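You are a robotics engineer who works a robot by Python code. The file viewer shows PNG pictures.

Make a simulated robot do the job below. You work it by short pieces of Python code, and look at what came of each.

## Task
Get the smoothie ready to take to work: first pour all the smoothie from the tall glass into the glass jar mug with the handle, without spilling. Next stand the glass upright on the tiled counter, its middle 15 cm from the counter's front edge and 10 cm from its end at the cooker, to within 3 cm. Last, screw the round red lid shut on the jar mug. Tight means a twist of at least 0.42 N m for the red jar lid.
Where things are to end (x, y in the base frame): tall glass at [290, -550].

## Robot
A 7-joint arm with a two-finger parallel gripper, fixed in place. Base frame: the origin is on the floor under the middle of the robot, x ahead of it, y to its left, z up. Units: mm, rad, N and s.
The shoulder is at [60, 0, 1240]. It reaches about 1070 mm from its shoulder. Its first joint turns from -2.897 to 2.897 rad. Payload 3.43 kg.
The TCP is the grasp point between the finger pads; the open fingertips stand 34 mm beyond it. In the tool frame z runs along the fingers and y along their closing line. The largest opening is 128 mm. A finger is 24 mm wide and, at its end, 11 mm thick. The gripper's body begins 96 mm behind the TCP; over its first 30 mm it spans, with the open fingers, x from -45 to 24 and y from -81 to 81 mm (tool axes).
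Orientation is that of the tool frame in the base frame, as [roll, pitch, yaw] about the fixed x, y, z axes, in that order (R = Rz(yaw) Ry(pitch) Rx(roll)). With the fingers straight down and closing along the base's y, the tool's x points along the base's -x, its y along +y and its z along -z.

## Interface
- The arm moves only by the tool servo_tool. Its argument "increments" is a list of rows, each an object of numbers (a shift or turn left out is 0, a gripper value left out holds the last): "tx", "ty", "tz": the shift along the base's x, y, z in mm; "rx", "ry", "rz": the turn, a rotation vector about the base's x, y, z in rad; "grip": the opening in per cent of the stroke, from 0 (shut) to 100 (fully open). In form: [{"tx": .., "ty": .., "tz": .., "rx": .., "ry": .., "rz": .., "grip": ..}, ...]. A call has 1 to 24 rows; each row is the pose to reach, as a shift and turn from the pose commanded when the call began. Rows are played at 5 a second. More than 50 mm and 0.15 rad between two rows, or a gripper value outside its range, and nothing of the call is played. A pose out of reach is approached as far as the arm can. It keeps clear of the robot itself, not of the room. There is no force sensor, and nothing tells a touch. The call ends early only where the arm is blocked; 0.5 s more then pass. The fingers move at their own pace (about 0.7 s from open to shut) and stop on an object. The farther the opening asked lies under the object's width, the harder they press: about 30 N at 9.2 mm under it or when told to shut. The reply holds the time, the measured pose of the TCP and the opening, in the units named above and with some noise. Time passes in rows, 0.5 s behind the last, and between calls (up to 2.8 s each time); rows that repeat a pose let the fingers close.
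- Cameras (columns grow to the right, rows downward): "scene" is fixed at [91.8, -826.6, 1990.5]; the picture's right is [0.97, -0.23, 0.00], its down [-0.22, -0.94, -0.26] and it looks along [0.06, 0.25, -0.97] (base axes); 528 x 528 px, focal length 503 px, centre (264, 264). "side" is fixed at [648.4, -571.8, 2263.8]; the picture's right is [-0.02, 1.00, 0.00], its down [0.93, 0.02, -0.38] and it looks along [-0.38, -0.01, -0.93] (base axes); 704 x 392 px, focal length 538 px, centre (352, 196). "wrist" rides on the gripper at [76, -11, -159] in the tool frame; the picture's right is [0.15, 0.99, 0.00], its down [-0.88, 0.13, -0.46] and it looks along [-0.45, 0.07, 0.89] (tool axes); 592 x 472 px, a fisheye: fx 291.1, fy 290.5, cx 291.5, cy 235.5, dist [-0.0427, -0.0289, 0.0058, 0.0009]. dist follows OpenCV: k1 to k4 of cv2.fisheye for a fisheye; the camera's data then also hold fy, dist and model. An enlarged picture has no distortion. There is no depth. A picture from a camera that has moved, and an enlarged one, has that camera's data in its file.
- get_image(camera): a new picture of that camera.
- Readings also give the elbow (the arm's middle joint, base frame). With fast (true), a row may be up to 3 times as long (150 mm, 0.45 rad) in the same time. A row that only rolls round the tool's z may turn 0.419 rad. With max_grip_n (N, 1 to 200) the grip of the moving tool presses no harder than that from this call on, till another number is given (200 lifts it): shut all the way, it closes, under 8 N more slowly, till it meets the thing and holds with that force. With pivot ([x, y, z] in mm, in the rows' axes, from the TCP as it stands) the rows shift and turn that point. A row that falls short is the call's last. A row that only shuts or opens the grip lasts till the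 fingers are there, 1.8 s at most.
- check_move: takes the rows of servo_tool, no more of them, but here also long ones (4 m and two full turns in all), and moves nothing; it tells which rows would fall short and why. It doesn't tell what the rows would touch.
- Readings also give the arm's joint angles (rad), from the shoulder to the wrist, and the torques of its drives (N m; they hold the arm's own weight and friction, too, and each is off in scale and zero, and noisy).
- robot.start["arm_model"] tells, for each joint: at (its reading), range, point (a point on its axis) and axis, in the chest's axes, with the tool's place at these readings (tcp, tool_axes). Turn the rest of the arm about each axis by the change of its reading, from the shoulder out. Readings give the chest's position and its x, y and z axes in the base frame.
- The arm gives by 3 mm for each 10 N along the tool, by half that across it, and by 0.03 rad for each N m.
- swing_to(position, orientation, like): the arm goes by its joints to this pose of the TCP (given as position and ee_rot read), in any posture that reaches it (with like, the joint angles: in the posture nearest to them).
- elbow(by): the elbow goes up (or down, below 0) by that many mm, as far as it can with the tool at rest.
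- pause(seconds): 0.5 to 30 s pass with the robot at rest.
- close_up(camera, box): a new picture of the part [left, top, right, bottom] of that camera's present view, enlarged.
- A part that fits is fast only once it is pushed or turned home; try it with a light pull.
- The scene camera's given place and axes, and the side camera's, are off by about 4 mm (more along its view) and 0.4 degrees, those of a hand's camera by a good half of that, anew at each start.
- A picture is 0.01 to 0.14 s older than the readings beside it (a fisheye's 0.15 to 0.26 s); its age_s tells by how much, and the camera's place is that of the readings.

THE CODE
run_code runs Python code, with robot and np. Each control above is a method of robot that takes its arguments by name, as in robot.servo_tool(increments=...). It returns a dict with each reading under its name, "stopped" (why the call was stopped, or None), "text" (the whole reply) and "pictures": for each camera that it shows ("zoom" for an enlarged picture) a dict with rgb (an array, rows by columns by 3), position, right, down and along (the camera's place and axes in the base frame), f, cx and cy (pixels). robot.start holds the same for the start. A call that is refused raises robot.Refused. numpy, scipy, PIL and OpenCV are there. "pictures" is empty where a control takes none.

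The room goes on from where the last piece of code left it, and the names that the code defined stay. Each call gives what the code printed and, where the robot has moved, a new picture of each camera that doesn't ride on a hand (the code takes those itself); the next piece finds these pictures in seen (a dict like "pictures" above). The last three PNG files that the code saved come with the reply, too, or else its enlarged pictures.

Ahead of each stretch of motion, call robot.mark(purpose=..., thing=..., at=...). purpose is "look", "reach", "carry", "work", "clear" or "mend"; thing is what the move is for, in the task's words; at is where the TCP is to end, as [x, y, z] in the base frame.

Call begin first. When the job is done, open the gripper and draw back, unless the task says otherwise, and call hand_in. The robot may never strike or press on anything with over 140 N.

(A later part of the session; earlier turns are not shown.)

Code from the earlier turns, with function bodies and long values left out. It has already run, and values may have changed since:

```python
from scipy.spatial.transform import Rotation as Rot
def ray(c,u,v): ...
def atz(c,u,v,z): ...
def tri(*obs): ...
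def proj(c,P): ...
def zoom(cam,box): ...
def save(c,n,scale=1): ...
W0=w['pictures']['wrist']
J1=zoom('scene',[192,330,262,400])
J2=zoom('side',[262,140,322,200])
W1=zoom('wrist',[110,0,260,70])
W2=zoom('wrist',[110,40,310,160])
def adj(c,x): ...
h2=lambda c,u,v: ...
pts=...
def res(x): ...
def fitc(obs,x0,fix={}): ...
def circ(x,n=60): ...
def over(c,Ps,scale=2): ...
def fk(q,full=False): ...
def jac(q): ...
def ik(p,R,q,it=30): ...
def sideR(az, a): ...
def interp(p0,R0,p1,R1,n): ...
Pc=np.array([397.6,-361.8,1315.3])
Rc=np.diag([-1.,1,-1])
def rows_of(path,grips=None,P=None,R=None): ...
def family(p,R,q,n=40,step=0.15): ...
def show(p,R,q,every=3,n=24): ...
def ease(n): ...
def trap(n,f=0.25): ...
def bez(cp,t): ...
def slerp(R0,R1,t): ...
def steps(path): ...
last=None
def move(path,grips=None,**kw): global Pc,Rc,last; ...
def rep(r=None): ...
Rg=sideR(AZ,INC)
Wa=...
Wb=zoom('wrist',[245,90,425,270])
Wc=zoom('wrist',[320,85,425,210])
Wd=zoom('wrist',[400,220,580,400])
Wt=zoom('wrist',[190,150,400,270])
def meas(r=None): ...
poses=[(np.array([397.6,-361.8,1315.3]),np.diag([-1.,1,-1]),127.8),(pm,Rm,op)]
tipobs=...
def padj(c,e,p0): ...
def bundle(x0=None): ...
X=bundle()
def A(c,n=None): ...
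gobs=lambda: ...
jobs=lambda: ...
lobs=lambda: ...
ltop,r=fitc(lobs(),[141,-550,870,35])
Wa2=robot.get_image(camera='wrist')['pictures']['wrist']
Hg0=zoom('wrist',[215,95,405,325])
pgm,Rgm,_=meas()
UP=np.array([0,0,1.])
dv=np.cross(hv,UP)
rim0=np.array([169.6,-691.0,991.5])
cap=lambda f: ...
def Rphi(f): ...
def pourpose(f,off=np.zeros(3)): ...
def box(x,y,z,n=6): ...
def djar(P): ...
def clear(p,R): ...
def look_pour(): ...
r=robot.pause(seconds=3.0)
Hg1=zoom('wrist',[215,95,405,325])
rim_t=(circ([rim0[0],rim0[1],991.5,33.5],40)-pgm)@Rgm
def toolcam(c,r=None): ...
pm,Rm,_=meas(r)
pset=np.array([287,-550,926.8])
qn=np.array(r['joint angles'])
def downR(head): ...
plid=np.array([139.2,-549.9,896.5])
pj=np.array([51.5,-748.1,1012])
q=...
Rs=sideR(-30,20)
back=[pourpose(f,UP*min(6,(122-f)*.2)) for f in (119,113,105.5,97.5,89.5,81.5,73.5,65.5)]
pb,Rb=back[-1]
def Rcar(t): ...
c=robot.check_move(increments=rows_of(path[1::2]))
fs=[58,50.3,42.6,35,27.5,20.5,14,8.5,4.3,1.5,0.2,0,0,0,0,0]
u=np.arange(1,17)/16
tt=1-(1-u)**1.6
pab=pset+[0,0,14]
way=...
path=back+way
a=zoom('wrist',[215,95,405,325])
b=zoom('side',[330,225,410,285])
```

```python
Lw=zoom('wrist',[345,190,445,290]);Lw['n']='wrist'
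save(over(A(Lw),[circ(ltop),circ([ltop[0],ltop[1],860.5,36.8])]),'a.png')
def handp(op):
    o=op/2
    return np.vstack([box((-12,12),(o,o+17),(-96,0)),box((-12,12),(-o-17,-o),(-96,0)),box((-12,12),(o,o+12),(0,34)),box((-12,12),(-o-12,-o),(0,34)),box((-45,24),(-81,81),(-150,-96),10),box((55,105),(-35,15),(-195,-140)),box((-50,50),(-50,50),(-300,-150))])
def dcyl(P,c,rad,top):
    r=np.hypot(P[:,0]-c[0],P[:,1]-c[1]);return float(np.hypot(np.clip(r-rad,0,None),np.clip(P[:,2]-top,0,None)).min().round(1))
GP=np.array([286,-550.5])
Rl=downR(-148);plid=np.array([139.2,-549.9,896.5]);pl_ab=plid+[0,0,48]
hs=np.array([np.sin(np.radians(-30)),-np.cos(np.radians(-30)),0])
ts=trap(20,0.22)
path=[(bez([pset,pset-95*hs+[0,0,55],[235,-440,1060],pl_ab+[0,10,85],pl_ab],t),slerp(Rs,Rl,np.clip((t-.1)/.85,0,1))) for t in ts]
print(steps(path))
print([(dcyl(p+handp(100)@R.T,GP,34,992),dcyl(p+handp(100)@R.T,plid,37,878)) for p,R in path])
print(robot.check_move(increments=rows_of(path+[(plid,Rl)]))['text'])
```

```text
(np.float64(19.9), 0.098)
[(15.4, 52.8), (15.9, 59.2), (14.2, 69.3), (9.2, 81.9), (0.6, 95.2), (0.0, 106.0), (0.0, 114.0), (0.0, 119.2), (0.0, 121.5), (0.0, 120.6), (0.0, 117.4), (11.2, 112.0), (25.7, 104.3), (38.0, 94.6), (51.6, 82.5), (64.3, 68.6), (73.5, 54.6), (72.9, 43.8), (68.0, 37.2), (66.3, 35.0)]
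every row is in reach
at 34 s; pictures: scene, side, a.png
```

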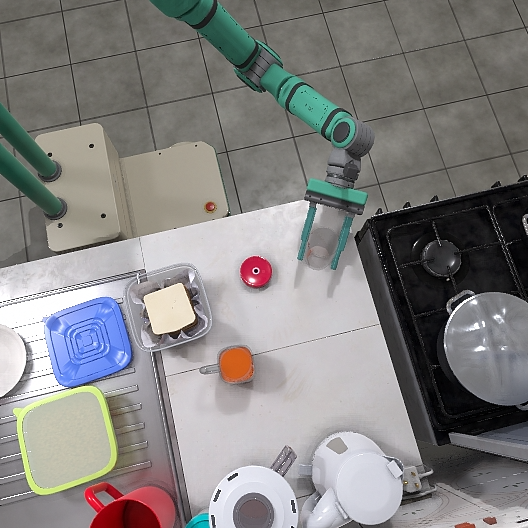

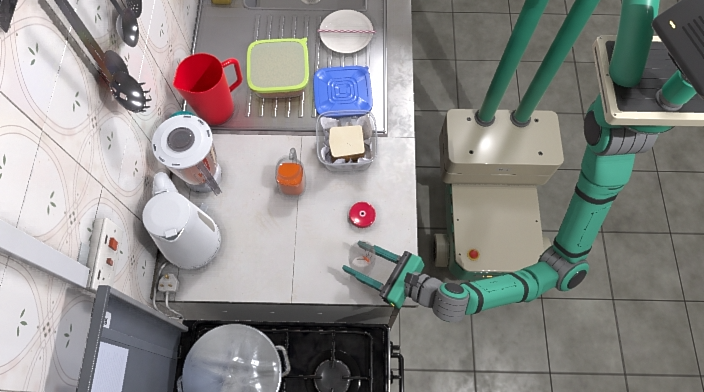

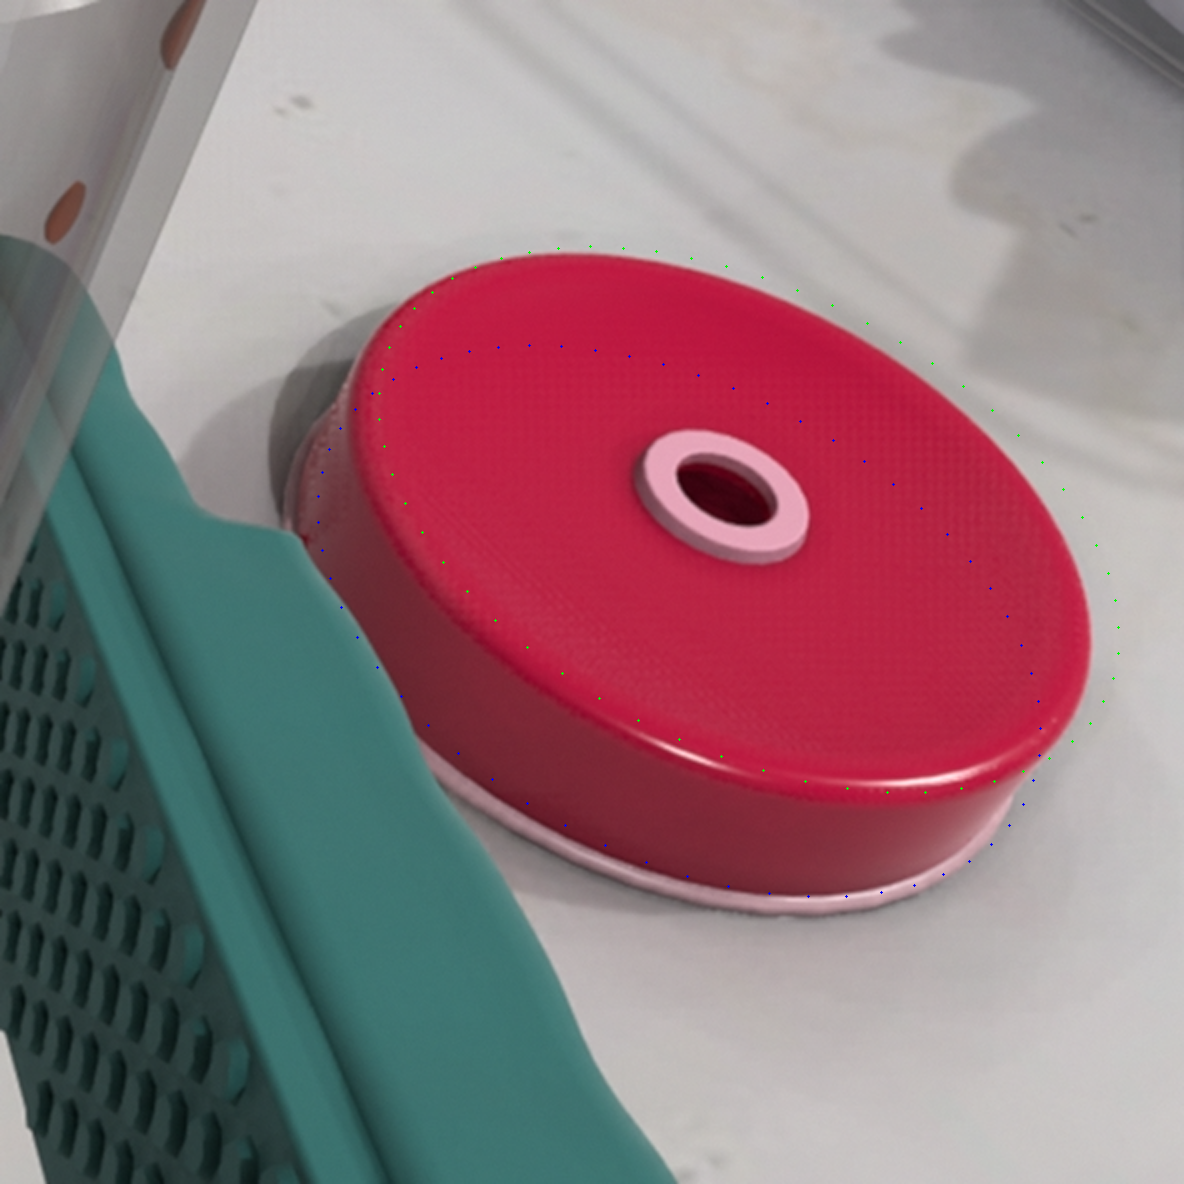

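```python
ts=trap(22,0.2)
b1=pset-105*hs+[0,0,60]
path=[(bez([pset,pset-70*hs+[0,0,35],b1-25*hs+[0,0,25],[250,-410,1060],[150,-480,1050],pl_ab+[0,0,60],pl_ab],t),slerp(Rs,Rl,float(np.clip((t-.2)/.75,0,1)))) for t in ts]
print(steps(path))
cl=[(dcyl(p+handp(100)@R.T,GP,34,992),dcyl(p+handp(100)@R.T,plid,37,878)) for p,R in path];print(cl)
print(np.array([p for p,R in path]).round())
print(robot.check_move(increments=rows_of(path+[(plid,Rl)]))['text'])
```

```text
(np.float64(22.8), 0.099)
[(15.4, 52.7), (15.4, 59.1), (15.7, 70.3), (15.0, 86.2), (16.0, 104.2), (17.2, 119.7), (15.3, 132.1), (12.9, 141.0), (13.3, 146.2), (11.2, 147.8), (9.6, 145.5), (10.9, 140.5), (15.7, 133.1), (26.5, 123.6), (38.5, 111.3), (47.9, 97.9), (58.7, 83.5), (68.7, 67.8), (75.9, 53.9), (73.0, 43.5), (68.0, 37.2), (66.3, 35.0)]
[[ 288. -548.  928.]
 [ 292. -541.  932.]
 [ 298. -529.  940.]
 [ 306. -514.  950.]
 [ 311. -497.  964.]
 [ 311. -482.  978.]
 [ 306. -470.  992.]
 [ 296. -461. 1004.]
 [ 282. -456. 1014.]
 [ 265. -455. 1023.]
 [ 246. -458. 1028.]
 [ 225. -464. 1031.]
 [ 205. -474. 1030.]
 [ 187. -487. 1026.]
 [ 170. -501. 1018.]
 [ 157. -515. 1008.]
 [ 148. -529.  995.]
 [ 142. -540.  979.]
 [ 140. -547.  965.]
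 [ 139. -549.  954.]
 [ 139. -550.  947.]
 [ 139. -550.  944.]]
every row is in reach
at 34 s; pictures: scene, side
```

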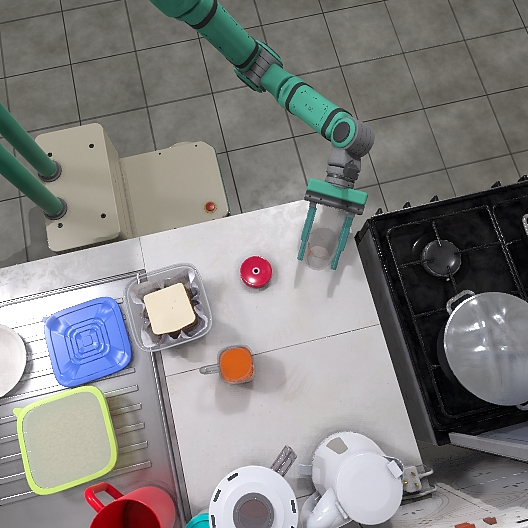

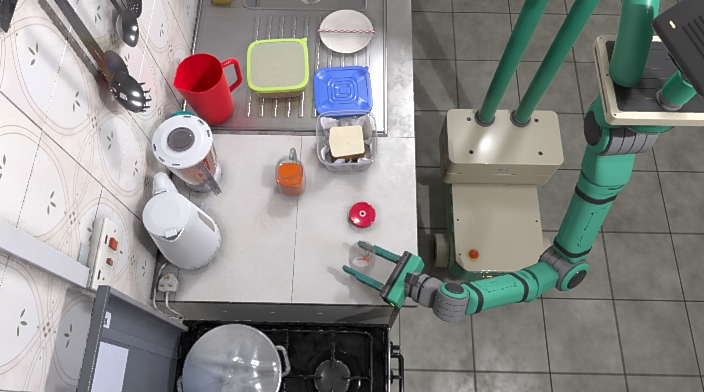

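```python
b1=pset-85*hs+[0,0,70]
p1=[(pset,Rs)]+[(pset+(b1-pset)*t,Rs) for t in ease(6)]
ts=trap(17,0.25)
p2=[(bez([b1,[290,-445,1050],[160,-480,1050],pl_ab+[0,0,60],pl_ab],t),slerp(Rs,Rl,float(np.clip(t/.95,0,1)))) for t in ts]
cl=[dcyl(p+handp(100)@R.T,GP,34,992) for p,R in p1+p2];print(cl,steps(p1+p2))
c=robot.check_move(increments=rows_of(p1+p2));print(c['text'])
assert min(cl)>14 and steps(p1+p2)[1]<0.15 and 'every row is in reach' in c['text']
robot.mark(purpose='clear',thing='tall glass',at=b1.round(1).tolist())
move(p1,[78]*7);print(last['position'],last['opening'])
robot.mark(purpose='reach',thing='round red lid',at=plid.tolist())
move(p2,list(78-6*ts));rep()
Lb=zoom('wrist',[215,160,375,320]);Lb['n']='wrist';Wl=robot.get_image(camera='wrist')['pictures']['wrist'];Wl['n']='wrist'
save(Wl,'a.png',2);save(over(A(Lb),[circ(ltop)]),'b.png')
```

```text
[15.4, 15.4, 15.4, 15.9, 22.7, 31.9, 36.5, 36.2, 32.8, 27.3, 19.6, 12.2, 12.7, 12.6, 12.0, 24.3, 37.3, 46.7, 57.5, 67.2, 74.6, 72.7, 67.9, 66.3] (np.float64(26.5), 0.108)
every row is in reach
Traceback (most recent call last):
  File "code24", line 7, in <module>
    assert min(cl)>14 and steps(p1+p2)[1]<0.15 and 'every row is in reach' in c['text']
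           ^^^^^^^^^^^^^^^^^^^^^^^^^^^^^^^^^^^^^^^^^^^^^^^^^^^^^^^^^^^^^^^^^^^^^^^^^^^^
AssertionError
at 34 s; pictures: scene, side
```

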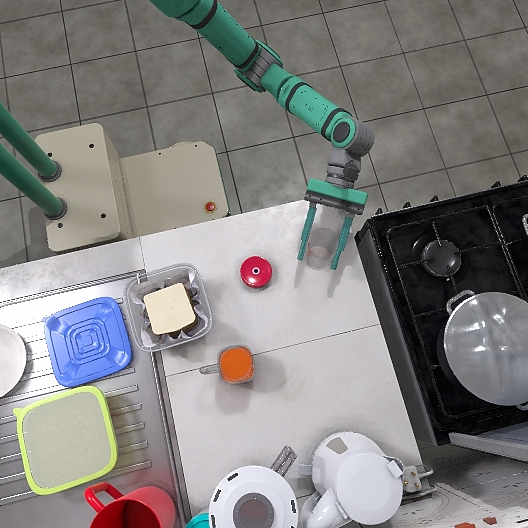

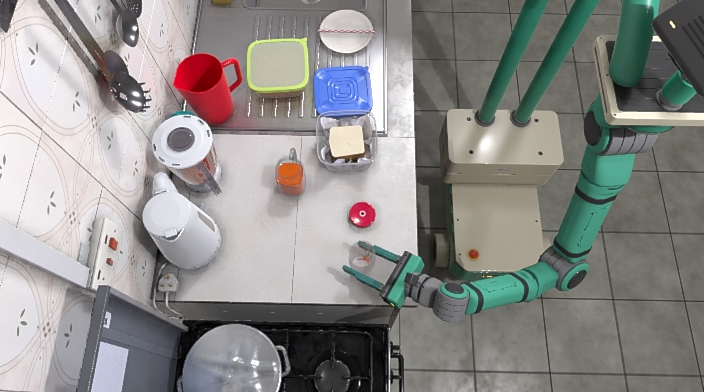

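```python
b1=pset-95*hs+[0,0,80]
p1=[(pset,Rs)]+[(pset+(b1-pset)*t,Rs) for t in ease(6)]
p2=[(bez([b1,[275,-425,1060],[150,-460,1060],pl_ab+[0,0,60],pl_ab],t),slerp(Rs,Rl,float(np.clip(t/.95,0,1)))) for t in ts]
cl=[dcyl(p+handp(100)@R.T,GP,34,992) for p,R in p1+p2];print(cl,steps(p1+p2))
c=robot.check_move(increments=rows_of(p1+p2));print(c['text'])
assert min(cl)>14 and min(cl[6:])>22 and steps(p1+p2)[1]<0.15 and 'every row is in reach' in c['text']
robot.mark(purpose='clear',thing='tall glass',at=b1.round(1).tolist())
move(p1,[78]*7);print(last['position'],last['opening'])
robot.mark(purpose='reach',thing='round red lid',at=plid.tolist())
move(p2,list(78-6*ts));rep()
Lb=zoom('wrist',[215,160,375,320]);Lb['n']='wrist';Wl=robot.get_image(camera='wrist')['pictures']['wrist'];Wl['n']='wrist'
save(Wl,'a.png',2);save(over(A(Lb),[circ(ltop)]),'b.png')
```

```text
[15.4, 15.4, 15.4, 16.9, 26.7, 39.3, 45.9, 45.5, 42.0, 36.8, 31.3, 25.8, 24.0, 23.7, 25.9, 33.9, 43.7, 50.3, 59.0, 67.6, 74.6, 72.7, 67.9, 66.3] (np.float64(29.9), 0.108)
every row is in reach
[334.1, -464.8, 1007.6] 100.1
time: 39.8
position: [137.8, -549.5, 943.6]
ee_rot: [-3.141, 0.004, -2.58]
opening: 93.0
joint angles: [0.583, 1.267, 1.408, 1.857, -1.318, -1.808, -2.944]
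joint torques: [-1.97, 36.88, -15.05, 2.11, 0.06, -0.04, -0.32]
elbow: [386.0, -261.2, 1117.0]
joints allow a turn about the tool's z of: [5.934, 0.0]
chest position: [60.2, 0.4, 1239.5]
chest axes: [[1.0, -0.0001, 0.0001], [0.0001, 1.0, 0.0001], [-0.0001, -0.0001, 1.0]]
err pos [-1.4  0.4 -0.9] rot [ 0.002 -0.004  0.003]
at 40 s; pictures: scene, side, a.png, b.png
```

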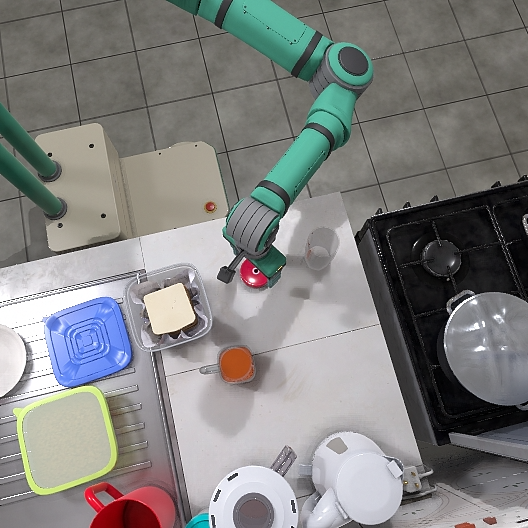

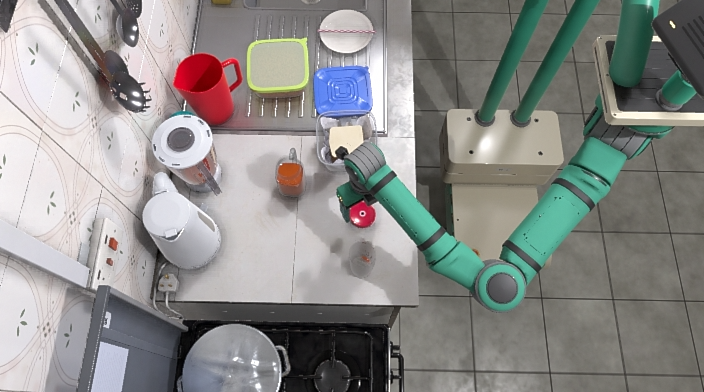

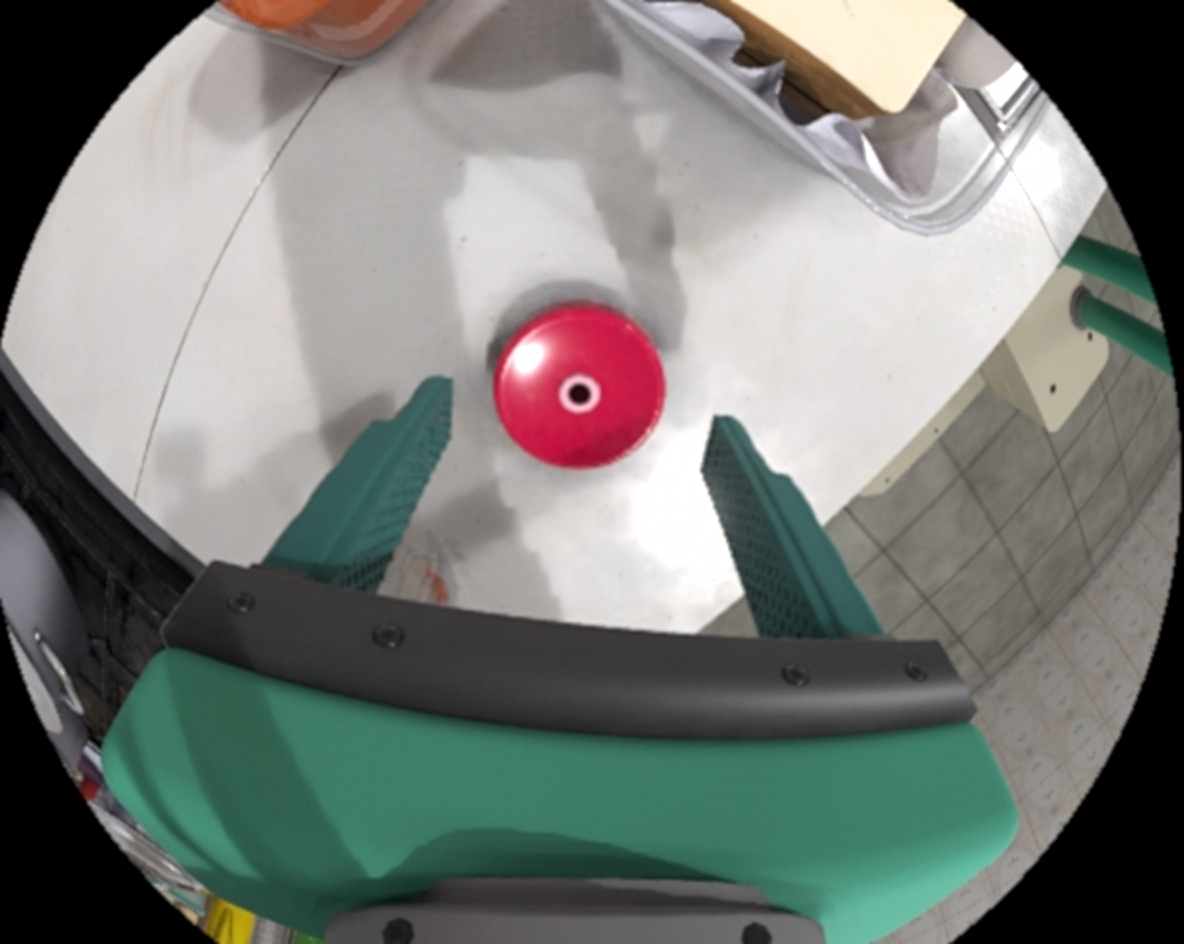

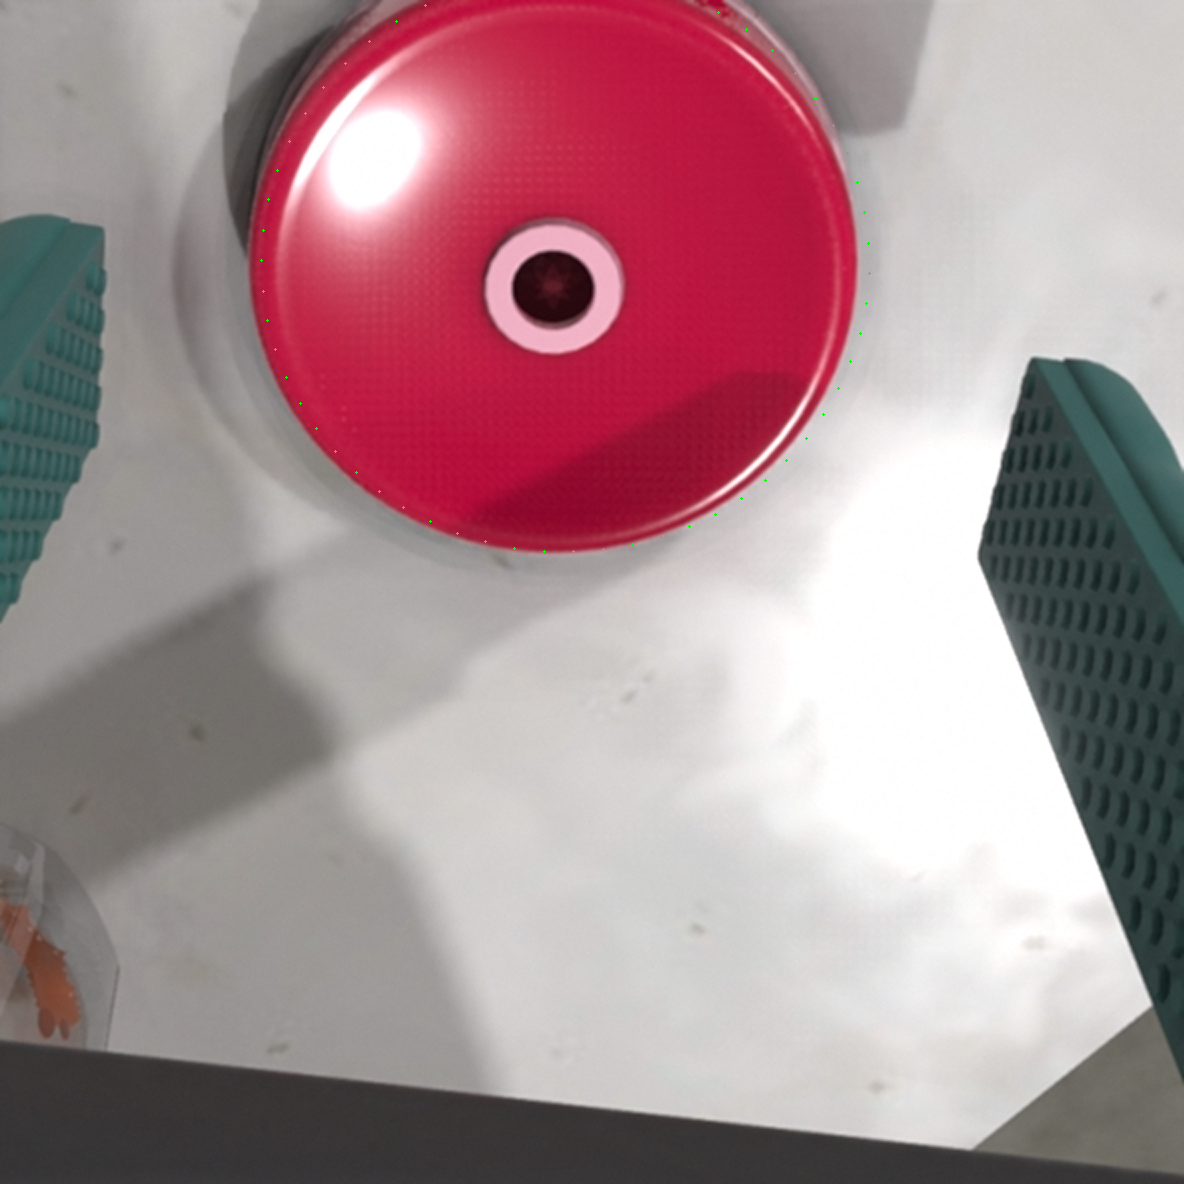

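```python
al=np.array([-0.4497,0.0662,0.8907]);al/=np.linalg.norm(al);ri=np.array([0.1452,0.9894,0.]);ri-=al*(ri@al);ri/=np.linalg.norm(ri);dn=np.cross(al,ri);MP=np.array([76.8,-11,-159.3])
def wc(c,p,R):
    c['given']=c.get('given',{k:np.array(c[k]) for k in('position','right','down','along')})
    c['position']=p+R@MP;c['right']=R@ri;c['down']=R@dn;c['along']=R@al;c['n']='wrist';return c
pm4,Rm4,op4=meas()
Rset_m=Rot.from_euler('xyz',[3.138,-1.224,-2.09]).as_matrix()
poses=poses[:2]+[(pgm,Rgm,64.0),(np.array([286.0,-549.5,927.1]),Rset_m,64.0),(pm4,Rm4,op4)]
Hs=a
for k,cs in enumerate([(W0,W1,W2),(Wa,Wb,Wc,Wd,Wt),(Hg0,),(Lw,Hs),(Lb,Wl)]):
    for c in cs: wc(c,*poses[k][:2]);c['pose']=k
print((Lb['given']['position']-pm4)@Rm4,(Lw['given']['position']-poses[3][0])@Rset_m)
o=22+12;P3=X[o:].reshape(-1,3)
for c in (Lb,Lw,Hs,Hg0):
    d=adj(c,X[12:18]);print([(i,tuple((uv*2).round())) for i,uv in enumerate(proj(d,P3)) if 0<uv.min() and uv.max()<592])
```

```text
[  76.214  -11.641 -159.799] [  76.832  -11.832 -160.516]
[(5, (np.float64(85.0), np.float64(808.0))), (10, (np.float64(560.0), np.float64(294.0)))]
[(6, (np.float64(318.0), np.float64(98.0))), (10, (np.float64(749.0), np.float64(482.0)))]
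[(4, (np.float64(332.0), np.float64(935.0))), (5, (np.float64(620.0), np.float64(934.0))), (6, (np.float64(872.0), np.float64(540.0))), (7, (np.float64(986.0), np.float64(373.0))), (10, (np.float64(1068.0), np.float64(715.0))), (11, (np.float64(587.0), np.float64(268.0))), (12, (np.float64(602.0), np.float64(185.0)))]
[(7, (np.float64(1100.0), np.float64(881.0))), (11, (np.float64(340.0), np.float64(861.0))), (12, (np.float64(450.0), np.float64(652.0)))]
at 40 s; pictures: none, as the robot has not moved
```

```python
pts[5][1].append(h2(Lb,78,805));pts[10][1].extend([h2(Lb,553,288),h2(Lw,727,489),h2(Hs,1059,721)])
pts[6][1].extend([h2(Lw,301,102),h2(Hs,865,544)]);pts[7][1].extend([h2(Hs,981,375),h2(Hg0,1086,881)])
tipobs+=[(4,(1,-1),h2(Lb,104,227),2),(4,(1,1),h2(Lb,1032,358),2),(4,(-1,1),h2(Lb,978,557),2)]
X=bundle()
jrim,r=fitc(jobs(),[50,-750,980,32]);print('jar rim',jrim,r)
ltop,r=fitc(lobs()+[(A(Lb),[(250,270),(857,260),(550,552),(330,453),(775,460)]),(A(Lw),[(580,253),(1090,630),(900,365)])],[141,-550,870,35]);print('lid top',ltop,r)
e=X[22+24:22+30];print('lid in tool',(ltop[:3]-pm4-e[:3])@Rm4)
```

```text
[[ 0.801  1.344  0.005 -0.003 -0.     0.004]
 [ 0.275  1.413  0.077 -0.002  0.002  0.001]
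 [ 0.478 -2.321 -2.825  0.    -0.003 -0.   ]] h 859.2285678647038 0.7095964341666083 tip [-0.284  0.95   0.068]
[[-0.147  0.102 -0.02   0.     0.    -0.001]
 [ 0.432 -0.842 -0.075  0.    -0.001  0.002]
 [-0.478  0.538  0.167  0.     0.    -0.001]
 [-0.202  0.295 -0.062  0.    -0.    -0.   ]
 [ 0.428 -0.012  0.039 -0.    -0.     0.   ]]
[[ 383.434 -400.941  859.199]
 [ 335.804 -441.938  859.242]
 [ 362.216 -490.106  859.248]
 [ 287.464 -448.497  859.17 ]
 [ 298.913 -567.656  859.253]
 [ 249.184 -547.976  859.264]
 [ 121.199 -629.836  859.218]
 [  27.152 -687.698  859.268]
 [-109.468 -401.012  859.169]
 [-109.756 -480.507  859.254]
 [ 138.835 -550.658  876.882]
 [ 193.097 -679.502  917.413]
 [ 167.228 -716.657  917.462]]
1.9001023266151484 20.268530212482382 204
jar rim [  51.308 -749.034  988.609   32.513] [ 0.3  0.   0.6  0.4  0.  -0.1 -0.5 -0.3  0.5  0.5  1.1  0.1 -1.1 -1.6]
lid top [ 138.922 -550.43   874.896   36.16 ] [-0.1  0.3 -0.  -0.2 -0.2  0.1  0.5  1.1 -0.1 -0.3  0.5 -0.3  0.3 -0.9  0.1 -0.  -0.2 -0.6 -0.3  0.6 -0.4  0.2]
lid in tool [ 0.176 -1.106 68.744]
at 40 s; pictures: none, as the robot has not moved
```

```python
plid=np.array([139.3,-550.6,896.2])
robot.mark(purpose='reach',thing='round red lid',at=plid.tolist())
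P0=Pc.copy()
move([(P0+(plid-P0)*t,Rl) for t in ease(6)],[72,72,71,70,68,66]);rep()
if np.linalg.norm(np.array(last['position'])-Pc)<2.5:
    move([(plid,Rl)],[0]);rep()
pm5,Rm5,op5=meas()
Lc=zoom('wrist',[205,150,375,320]);wc(Lc,pm5,Rm5)
save(Lc,'a.png',2)
```

```text
time: 41.2
position: [138.8, -550.2, 895.2]
ee_rot: [-3.138, 0.003, -2.584]
opening: 84.2
joint angles: [0.569, 1.211, 1.475, 1.836, -1.241, -1.752, -2.916]
joint torques: [-2.4, 37.11, -14.91, 2.34, -0.02, -0.08, -0.26]
elbow: [379.8, -251.6, 1092.0]
joints allow a turn about the tool's z of: [5.934, -0.175]
chest position: [60.2, 0.4, 1239.5]
chest axes: [[1.0, -0.0001, 0.0001], [0.0001, 1.0, 0.0001], [-0.0001, -0.0001, 1.0]]
err pos [-0.5  0.4 -1. ] rot [-0.001 -0.004 -0.001]
time: 41.9
position: [140.7, -551.6, 895.0]
ee_rot: [-3.138, 0.003, -2.584]
opening: 74.1
joint angles: [0.569, 1.211, 1.475, 1.836, -1.243, -1.752, -2.915]
joint torques: [-1.75, 36.92, -14.8, 2.35, -0.11, -0.08, -0.32]
elbow: [379.8, -251.6, 1092.0]
joints allow a turn about the tool's z of: [5.934, -0.175]
chest position: [60.2, 0.4, 1239.5]
chest axes: [[1.0, -0.0001, 0.0001], [0.0001, 1.0, 0.0001], [-0.0001, -0.0001, 1.0]]
err pos [ 1.4 -1.  -1.2] rot [-0.001 -0.004 -0.001]
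at 42 s; pictures: scene, side, a.png
```

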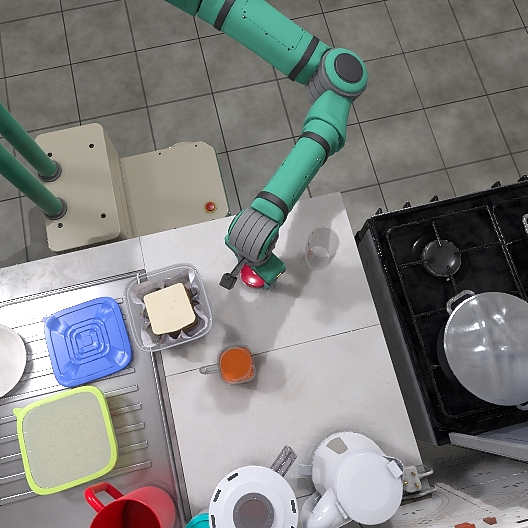

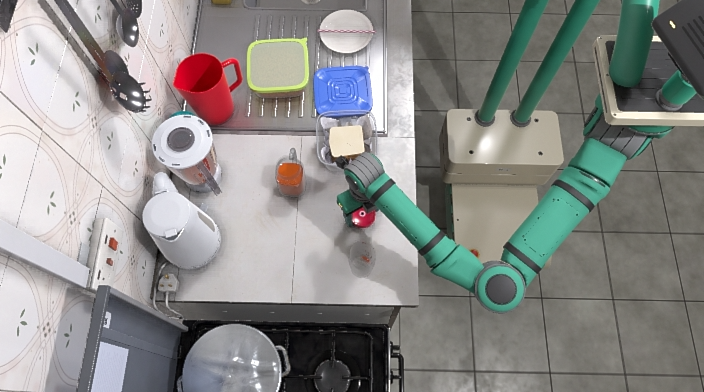

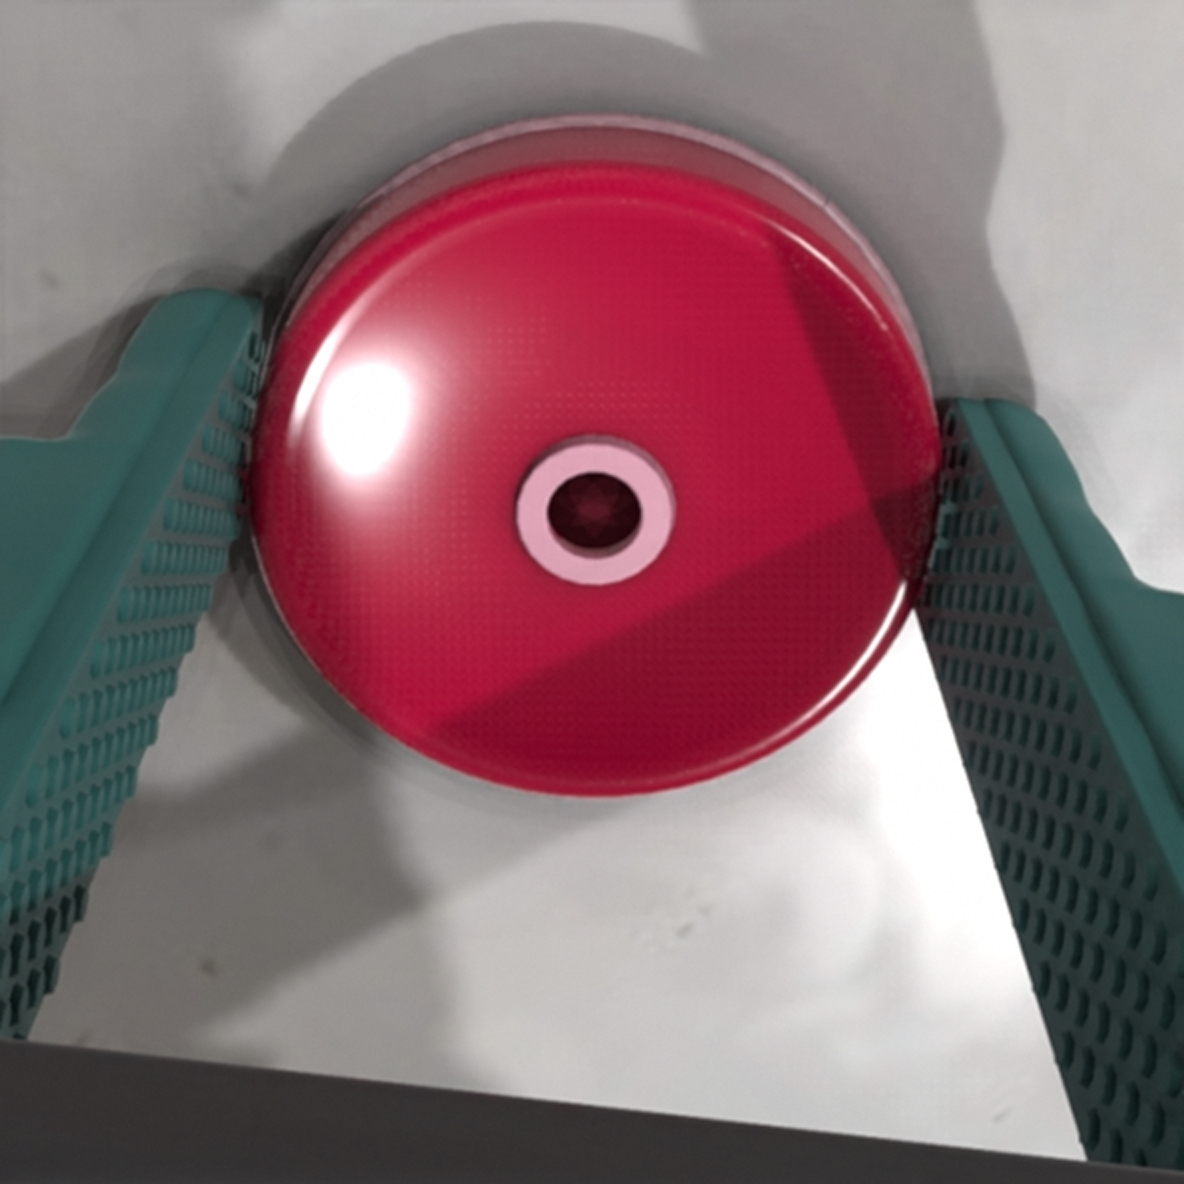

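```python
def intool(c,u,v,zt,p,R):
    o,d=ray(c,u/2,v/2);o=(o-p)@R;d=d@R;return o+d*(zt-o[2])/d[2]
hole_t=intool(A(Lc),596,514,895.1-877,pm5,Rm5);print('hole in tool',hole_t)
J=np.array([51.4,-748.7,988.8]);Rj=downR(-136)
ph=np.array([J[0],J[1],1037.])-Rj@np.array([hole_t[0],0,0])
ts=trap(16,0.3)
path=[(bez([plid,plid+[0,0,110],[95,-650,1085],ph+[0,0,35],ph],t),slerp(Rl,Rj,t)) for t in ts]
lidpts=np.vstack([circ([0,0,z,37.],36) for z in (20,35.6)])
print(steps(path),[(round(float(djar(p+lidpts@R.T))),round(float(djar(p+handp(74)@R.T)))) for p,R in path])
c=robot.check_move(increments=rows_of(path+[(ph-[0,0,27],downR(-136-k*55)) for k in range(7)]));print(c['text'])
robot.mark(purpose='carry',thing='round red lid',at=[51.4,-748.7,1012])
move(path);rep()
pm6,Rm6,op6=meas()
Ld=zoom('wrist',[195,110,385,300]);wc(Ld,pm6,Rm6);Js=zoom('side',[255,140,325,205]);Js['n']='side';Jc=zoom('scene',[195,325,275,405]);Jc['n']='scene'
save(over(A(Ld),[circ(jrim)]),'a.png');save(over(A(Js),[circ(jrim)]),'b.png');save(over(A(Jc),[circ(jrim)]),'c.png')
```

```text
hole in tool [-0.812 -0.32  18.1  ]
(np.float64(34.9), 0.019) [(134, 96), (133, 102), (129, 112), (121, 123), (104, 109), (82, 89), (64, 73), (44, 56), (33, 42), (36, 38), (35, 36), (29, 31), (23, 25), (18, 19), (14, 16), (13, 15)]
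every row is in reach
time: 45.6
position: [50.5, -749.9, 1038.8]
ee_rot: [-3.138, 0.0, -2.376]
opening: 74.1
joint angles: [1.1, 1.55, 1.393, 1.051, -1.461, -1.714, -2.906]
joint torques: [-2.64, 47.95, -13.07, 0.63, 0.06, -0.02, -0.29]
elbow: [218.9, -406.3, 1239.4]
joints allow a turn about the tool's z of: [5.76, 0.0]
chest position: [60.2, 0.4, 1239.6]
chest axes: [[1.0, -0.0001, 0.0001], [0.0001, 1.0, 0.0002], [-0.0001, -0.0002, 1.0]]
err pos [-0.316 -0.636  1.8  ] rot [-0.003 -0.002 -0.002]
at 46 s; pictures: scene, side, a.png, b.png, c.png
```

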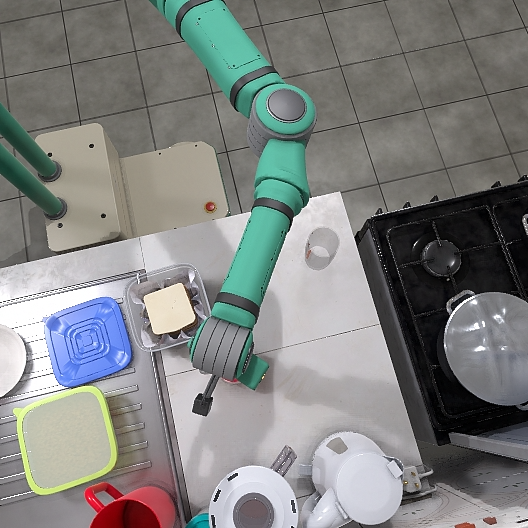

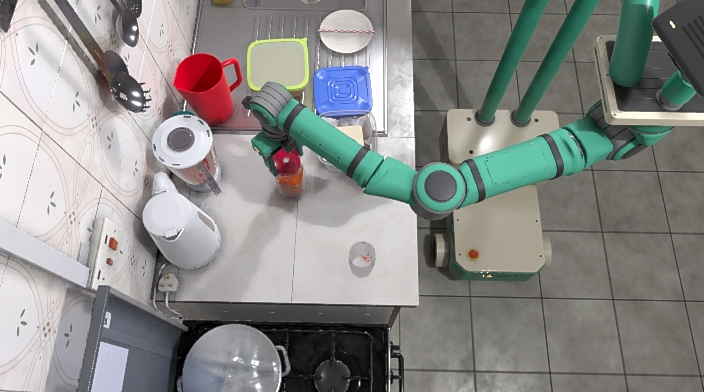

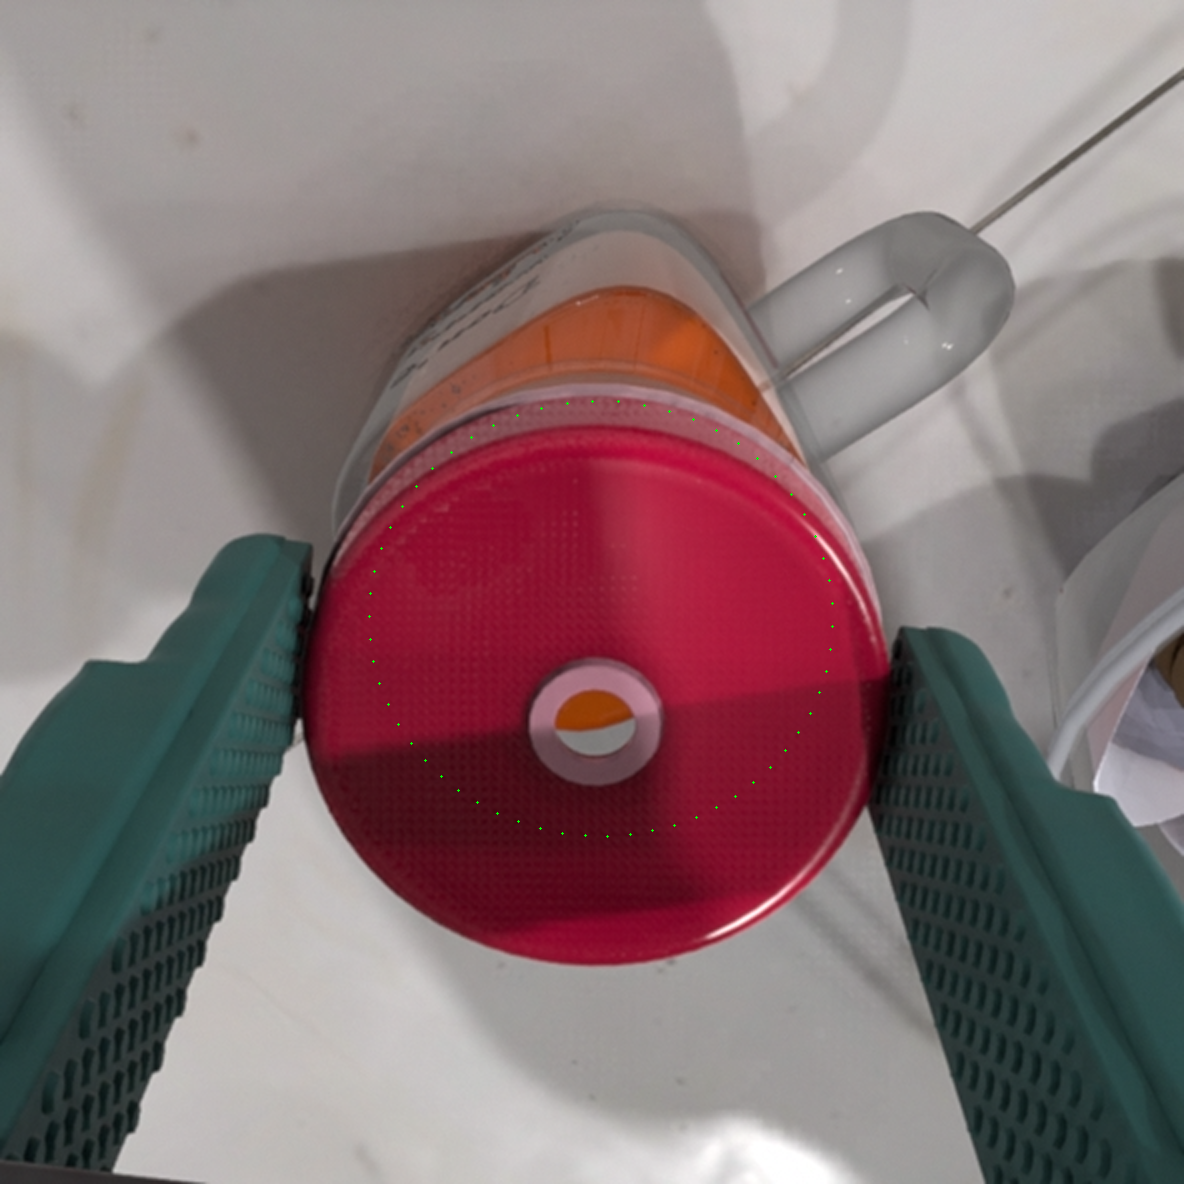

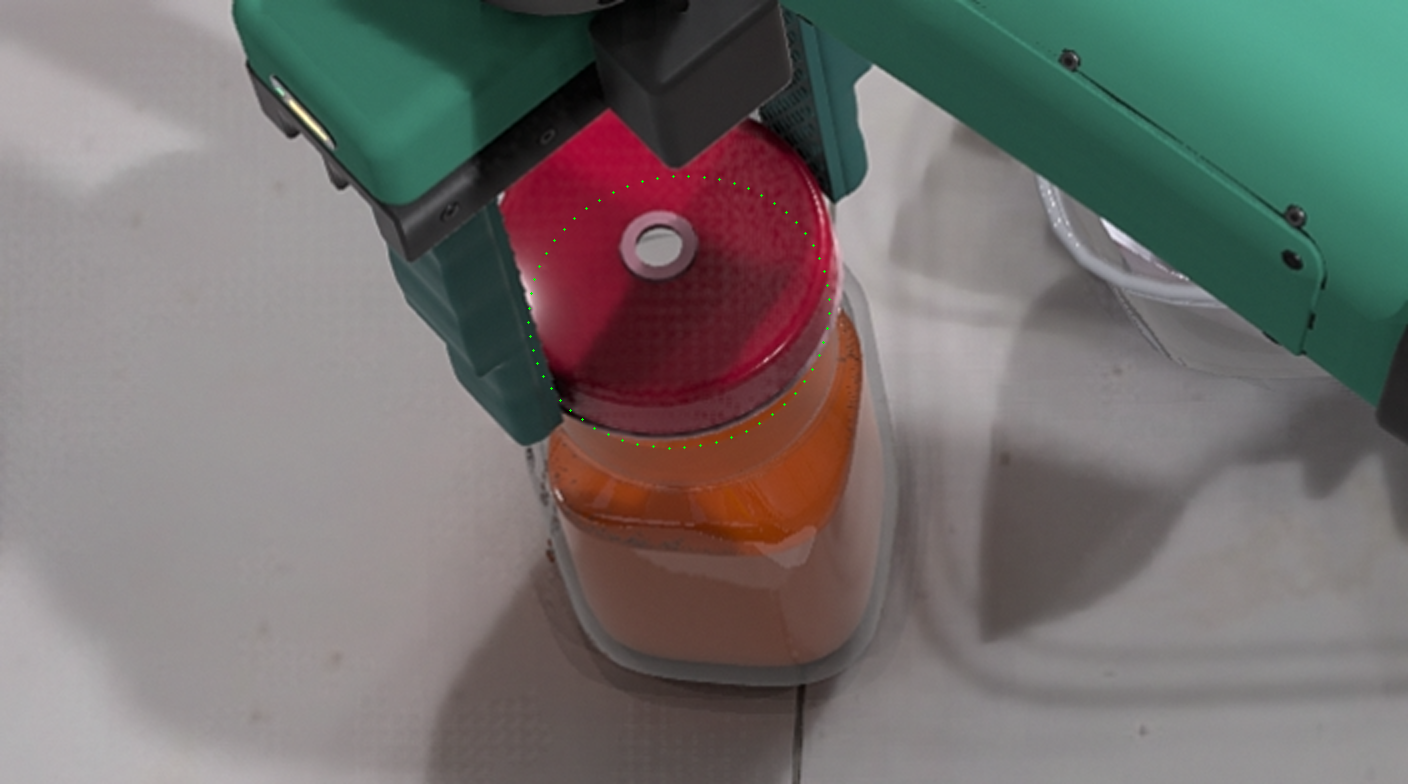

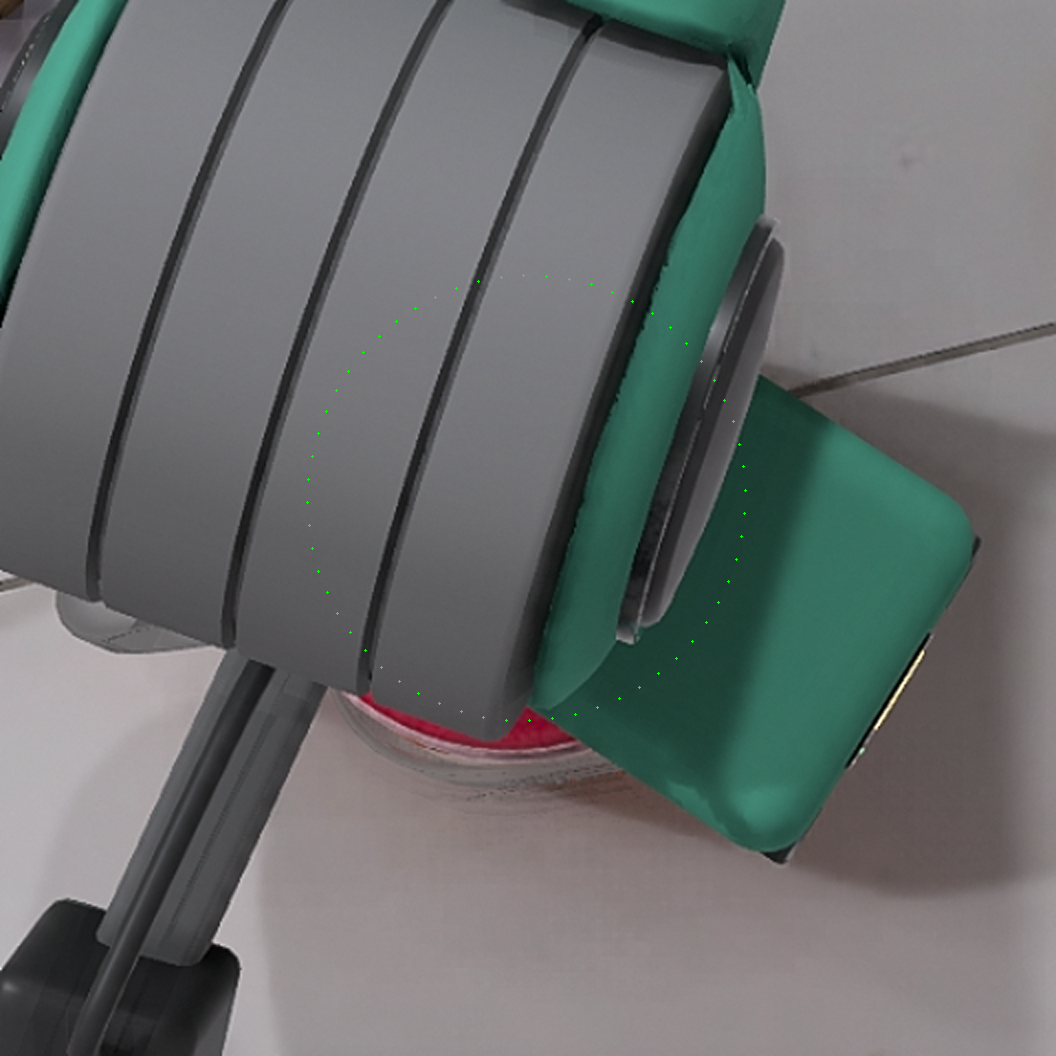

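```python
for z in (1018,1019.5,1021): print(z,atz(A(Js),659/2,245/2,z))
print('hole in tool',intool(A(Ld),595,724,18.1,pm6,Rm6))
P3=X[22+30:].reshape(-1,3)
print('speck by wrist',atz(A(Ld),1007/2,592/2,X[18]),'true',P3[7])
print('seam by wrist',atz(A(Ld),1180/2,72/2,X[18]),atz(A(Ld),975/2,232/2,X[18]),'side',atz(A(Js),800/2,720/2,X[18]),atz(A(J2),828/2,20/2,X[18]),'scene',atz(A(J1),10/2,604/2,X[18]))
print('speck2',atz(A(Ld),191/2,136/2,X[18]),atz(A(Js),335/2,659/2,X[18]),atz(A(Ld),152/2,35/2,X[18]),atz(A(Js),263/2,629/2,X[18]))
print('fk',fk(np.array(last['joint angles']))[0], 'fk at lid',fk(np.array([0.569, 1.211, 1.475, 1.836, -1.242, -1.752, -2.915]))[0])
print('given cam -> tcp',Ld['given']['position']-Rm6@MP)
```

```text
1018 [  49.739 -750.213 1018.   ]
1019.5 [  50.462 -749.997 1019.5  ]
1021 [  51.184 -749.782 1021.   ]
hole in tool [-0.692 -0.464 18.1  ]
speck by wrist [   4.955 -661.982  859.229] true [  27.152 -687.698  859.268]
seam by wrist [ -76.962 -732.76   859.229] [ -30.03  -731.856  859.229] side [  94.876 -732.06   859.229] [ -88.771 -732.457  859.229] scene [ -48.095 -732.633  859.229]
speck2 [  82.546 -842.007  859.229] [  81.909 -841.445  859.229] [  75.761 -859.561  859.229] [  74.706 -858.919  859.229]
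fk [  49.665 -749.031 1038.167] fk at lid [ 139.545 -550.348  895.835]
given cam -> tcp [  50.145 -749.462 1037.262]
at 46 s; pictures: none, as the robot has not moved
```

```python
tau0=np.array(last['joint torques'])
ht=np.array([-0.7,-0.3,0]);JC=np.array([52.0,-748.4])
def lidpose(z,turn):
    R=downR(-136-turn);return np.r_[JC,z]-R@ht,R
def force(r=None):
    r=r or last;q=np.array(r['joint angles']);Jm=jac(q);Jm[:3]/=1000
    dt=np.array(r['joint torques'])-tau0
    return -np.linalg.lstsq(Jm.T,dt,rcond=None)[0],dt
def st(r=None):
    r=r or last;q=np.array(r['joint angles']);p,R=fk(q)
    print('t',r['time'],'cmd',Pc.round(1),'read',r['position'],'fk',p.round(1),'op',r['opening'],'q7',q[6],'yaw err',round(Rot.from_matrix(meas(r)[1]@Rc.T).as_rotvec()[2],4),round(Rot.from_matrix(R@Rc.T).as_rotvec()[2],4),'\n  ext wrench',force(r)[0].round(2),'dtau',force(r)[1].round(2),r['stopped'])
robot.mark(purpose='carry',thing='round red lid',at=[51.4,-748.7,1014])
move([lidpose(z,0) for z in (1035,1031,1026.5,1022,1018.5,1016,1015)]);st()
Js=zoom('side',[255,140,325,205]);Js['n']='side';Le=zoom('wrist',[195,110,385,300]);wc(Le,*meas()[:2])
save(Le,'a.png',2);save(Js,'b.png',2)
```

```text
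t 47.2 cmd [  51.3 -748.7 1015. ] read [51.8, -747.6, 1014.6] fk [  50.9 -748.2 1015.2] op 74.1 q7 -2.908 yaw err -0.0024 -0.0031 
  ext wrench [ 0.37  2.84 -0.2  -0.69  0.09  0.11] dtau [ 0.36  0.07 -0.04 -0.26  0.02  0.    0.11] None
at 47 s; pictures: scene, side, a.png, b.png
```

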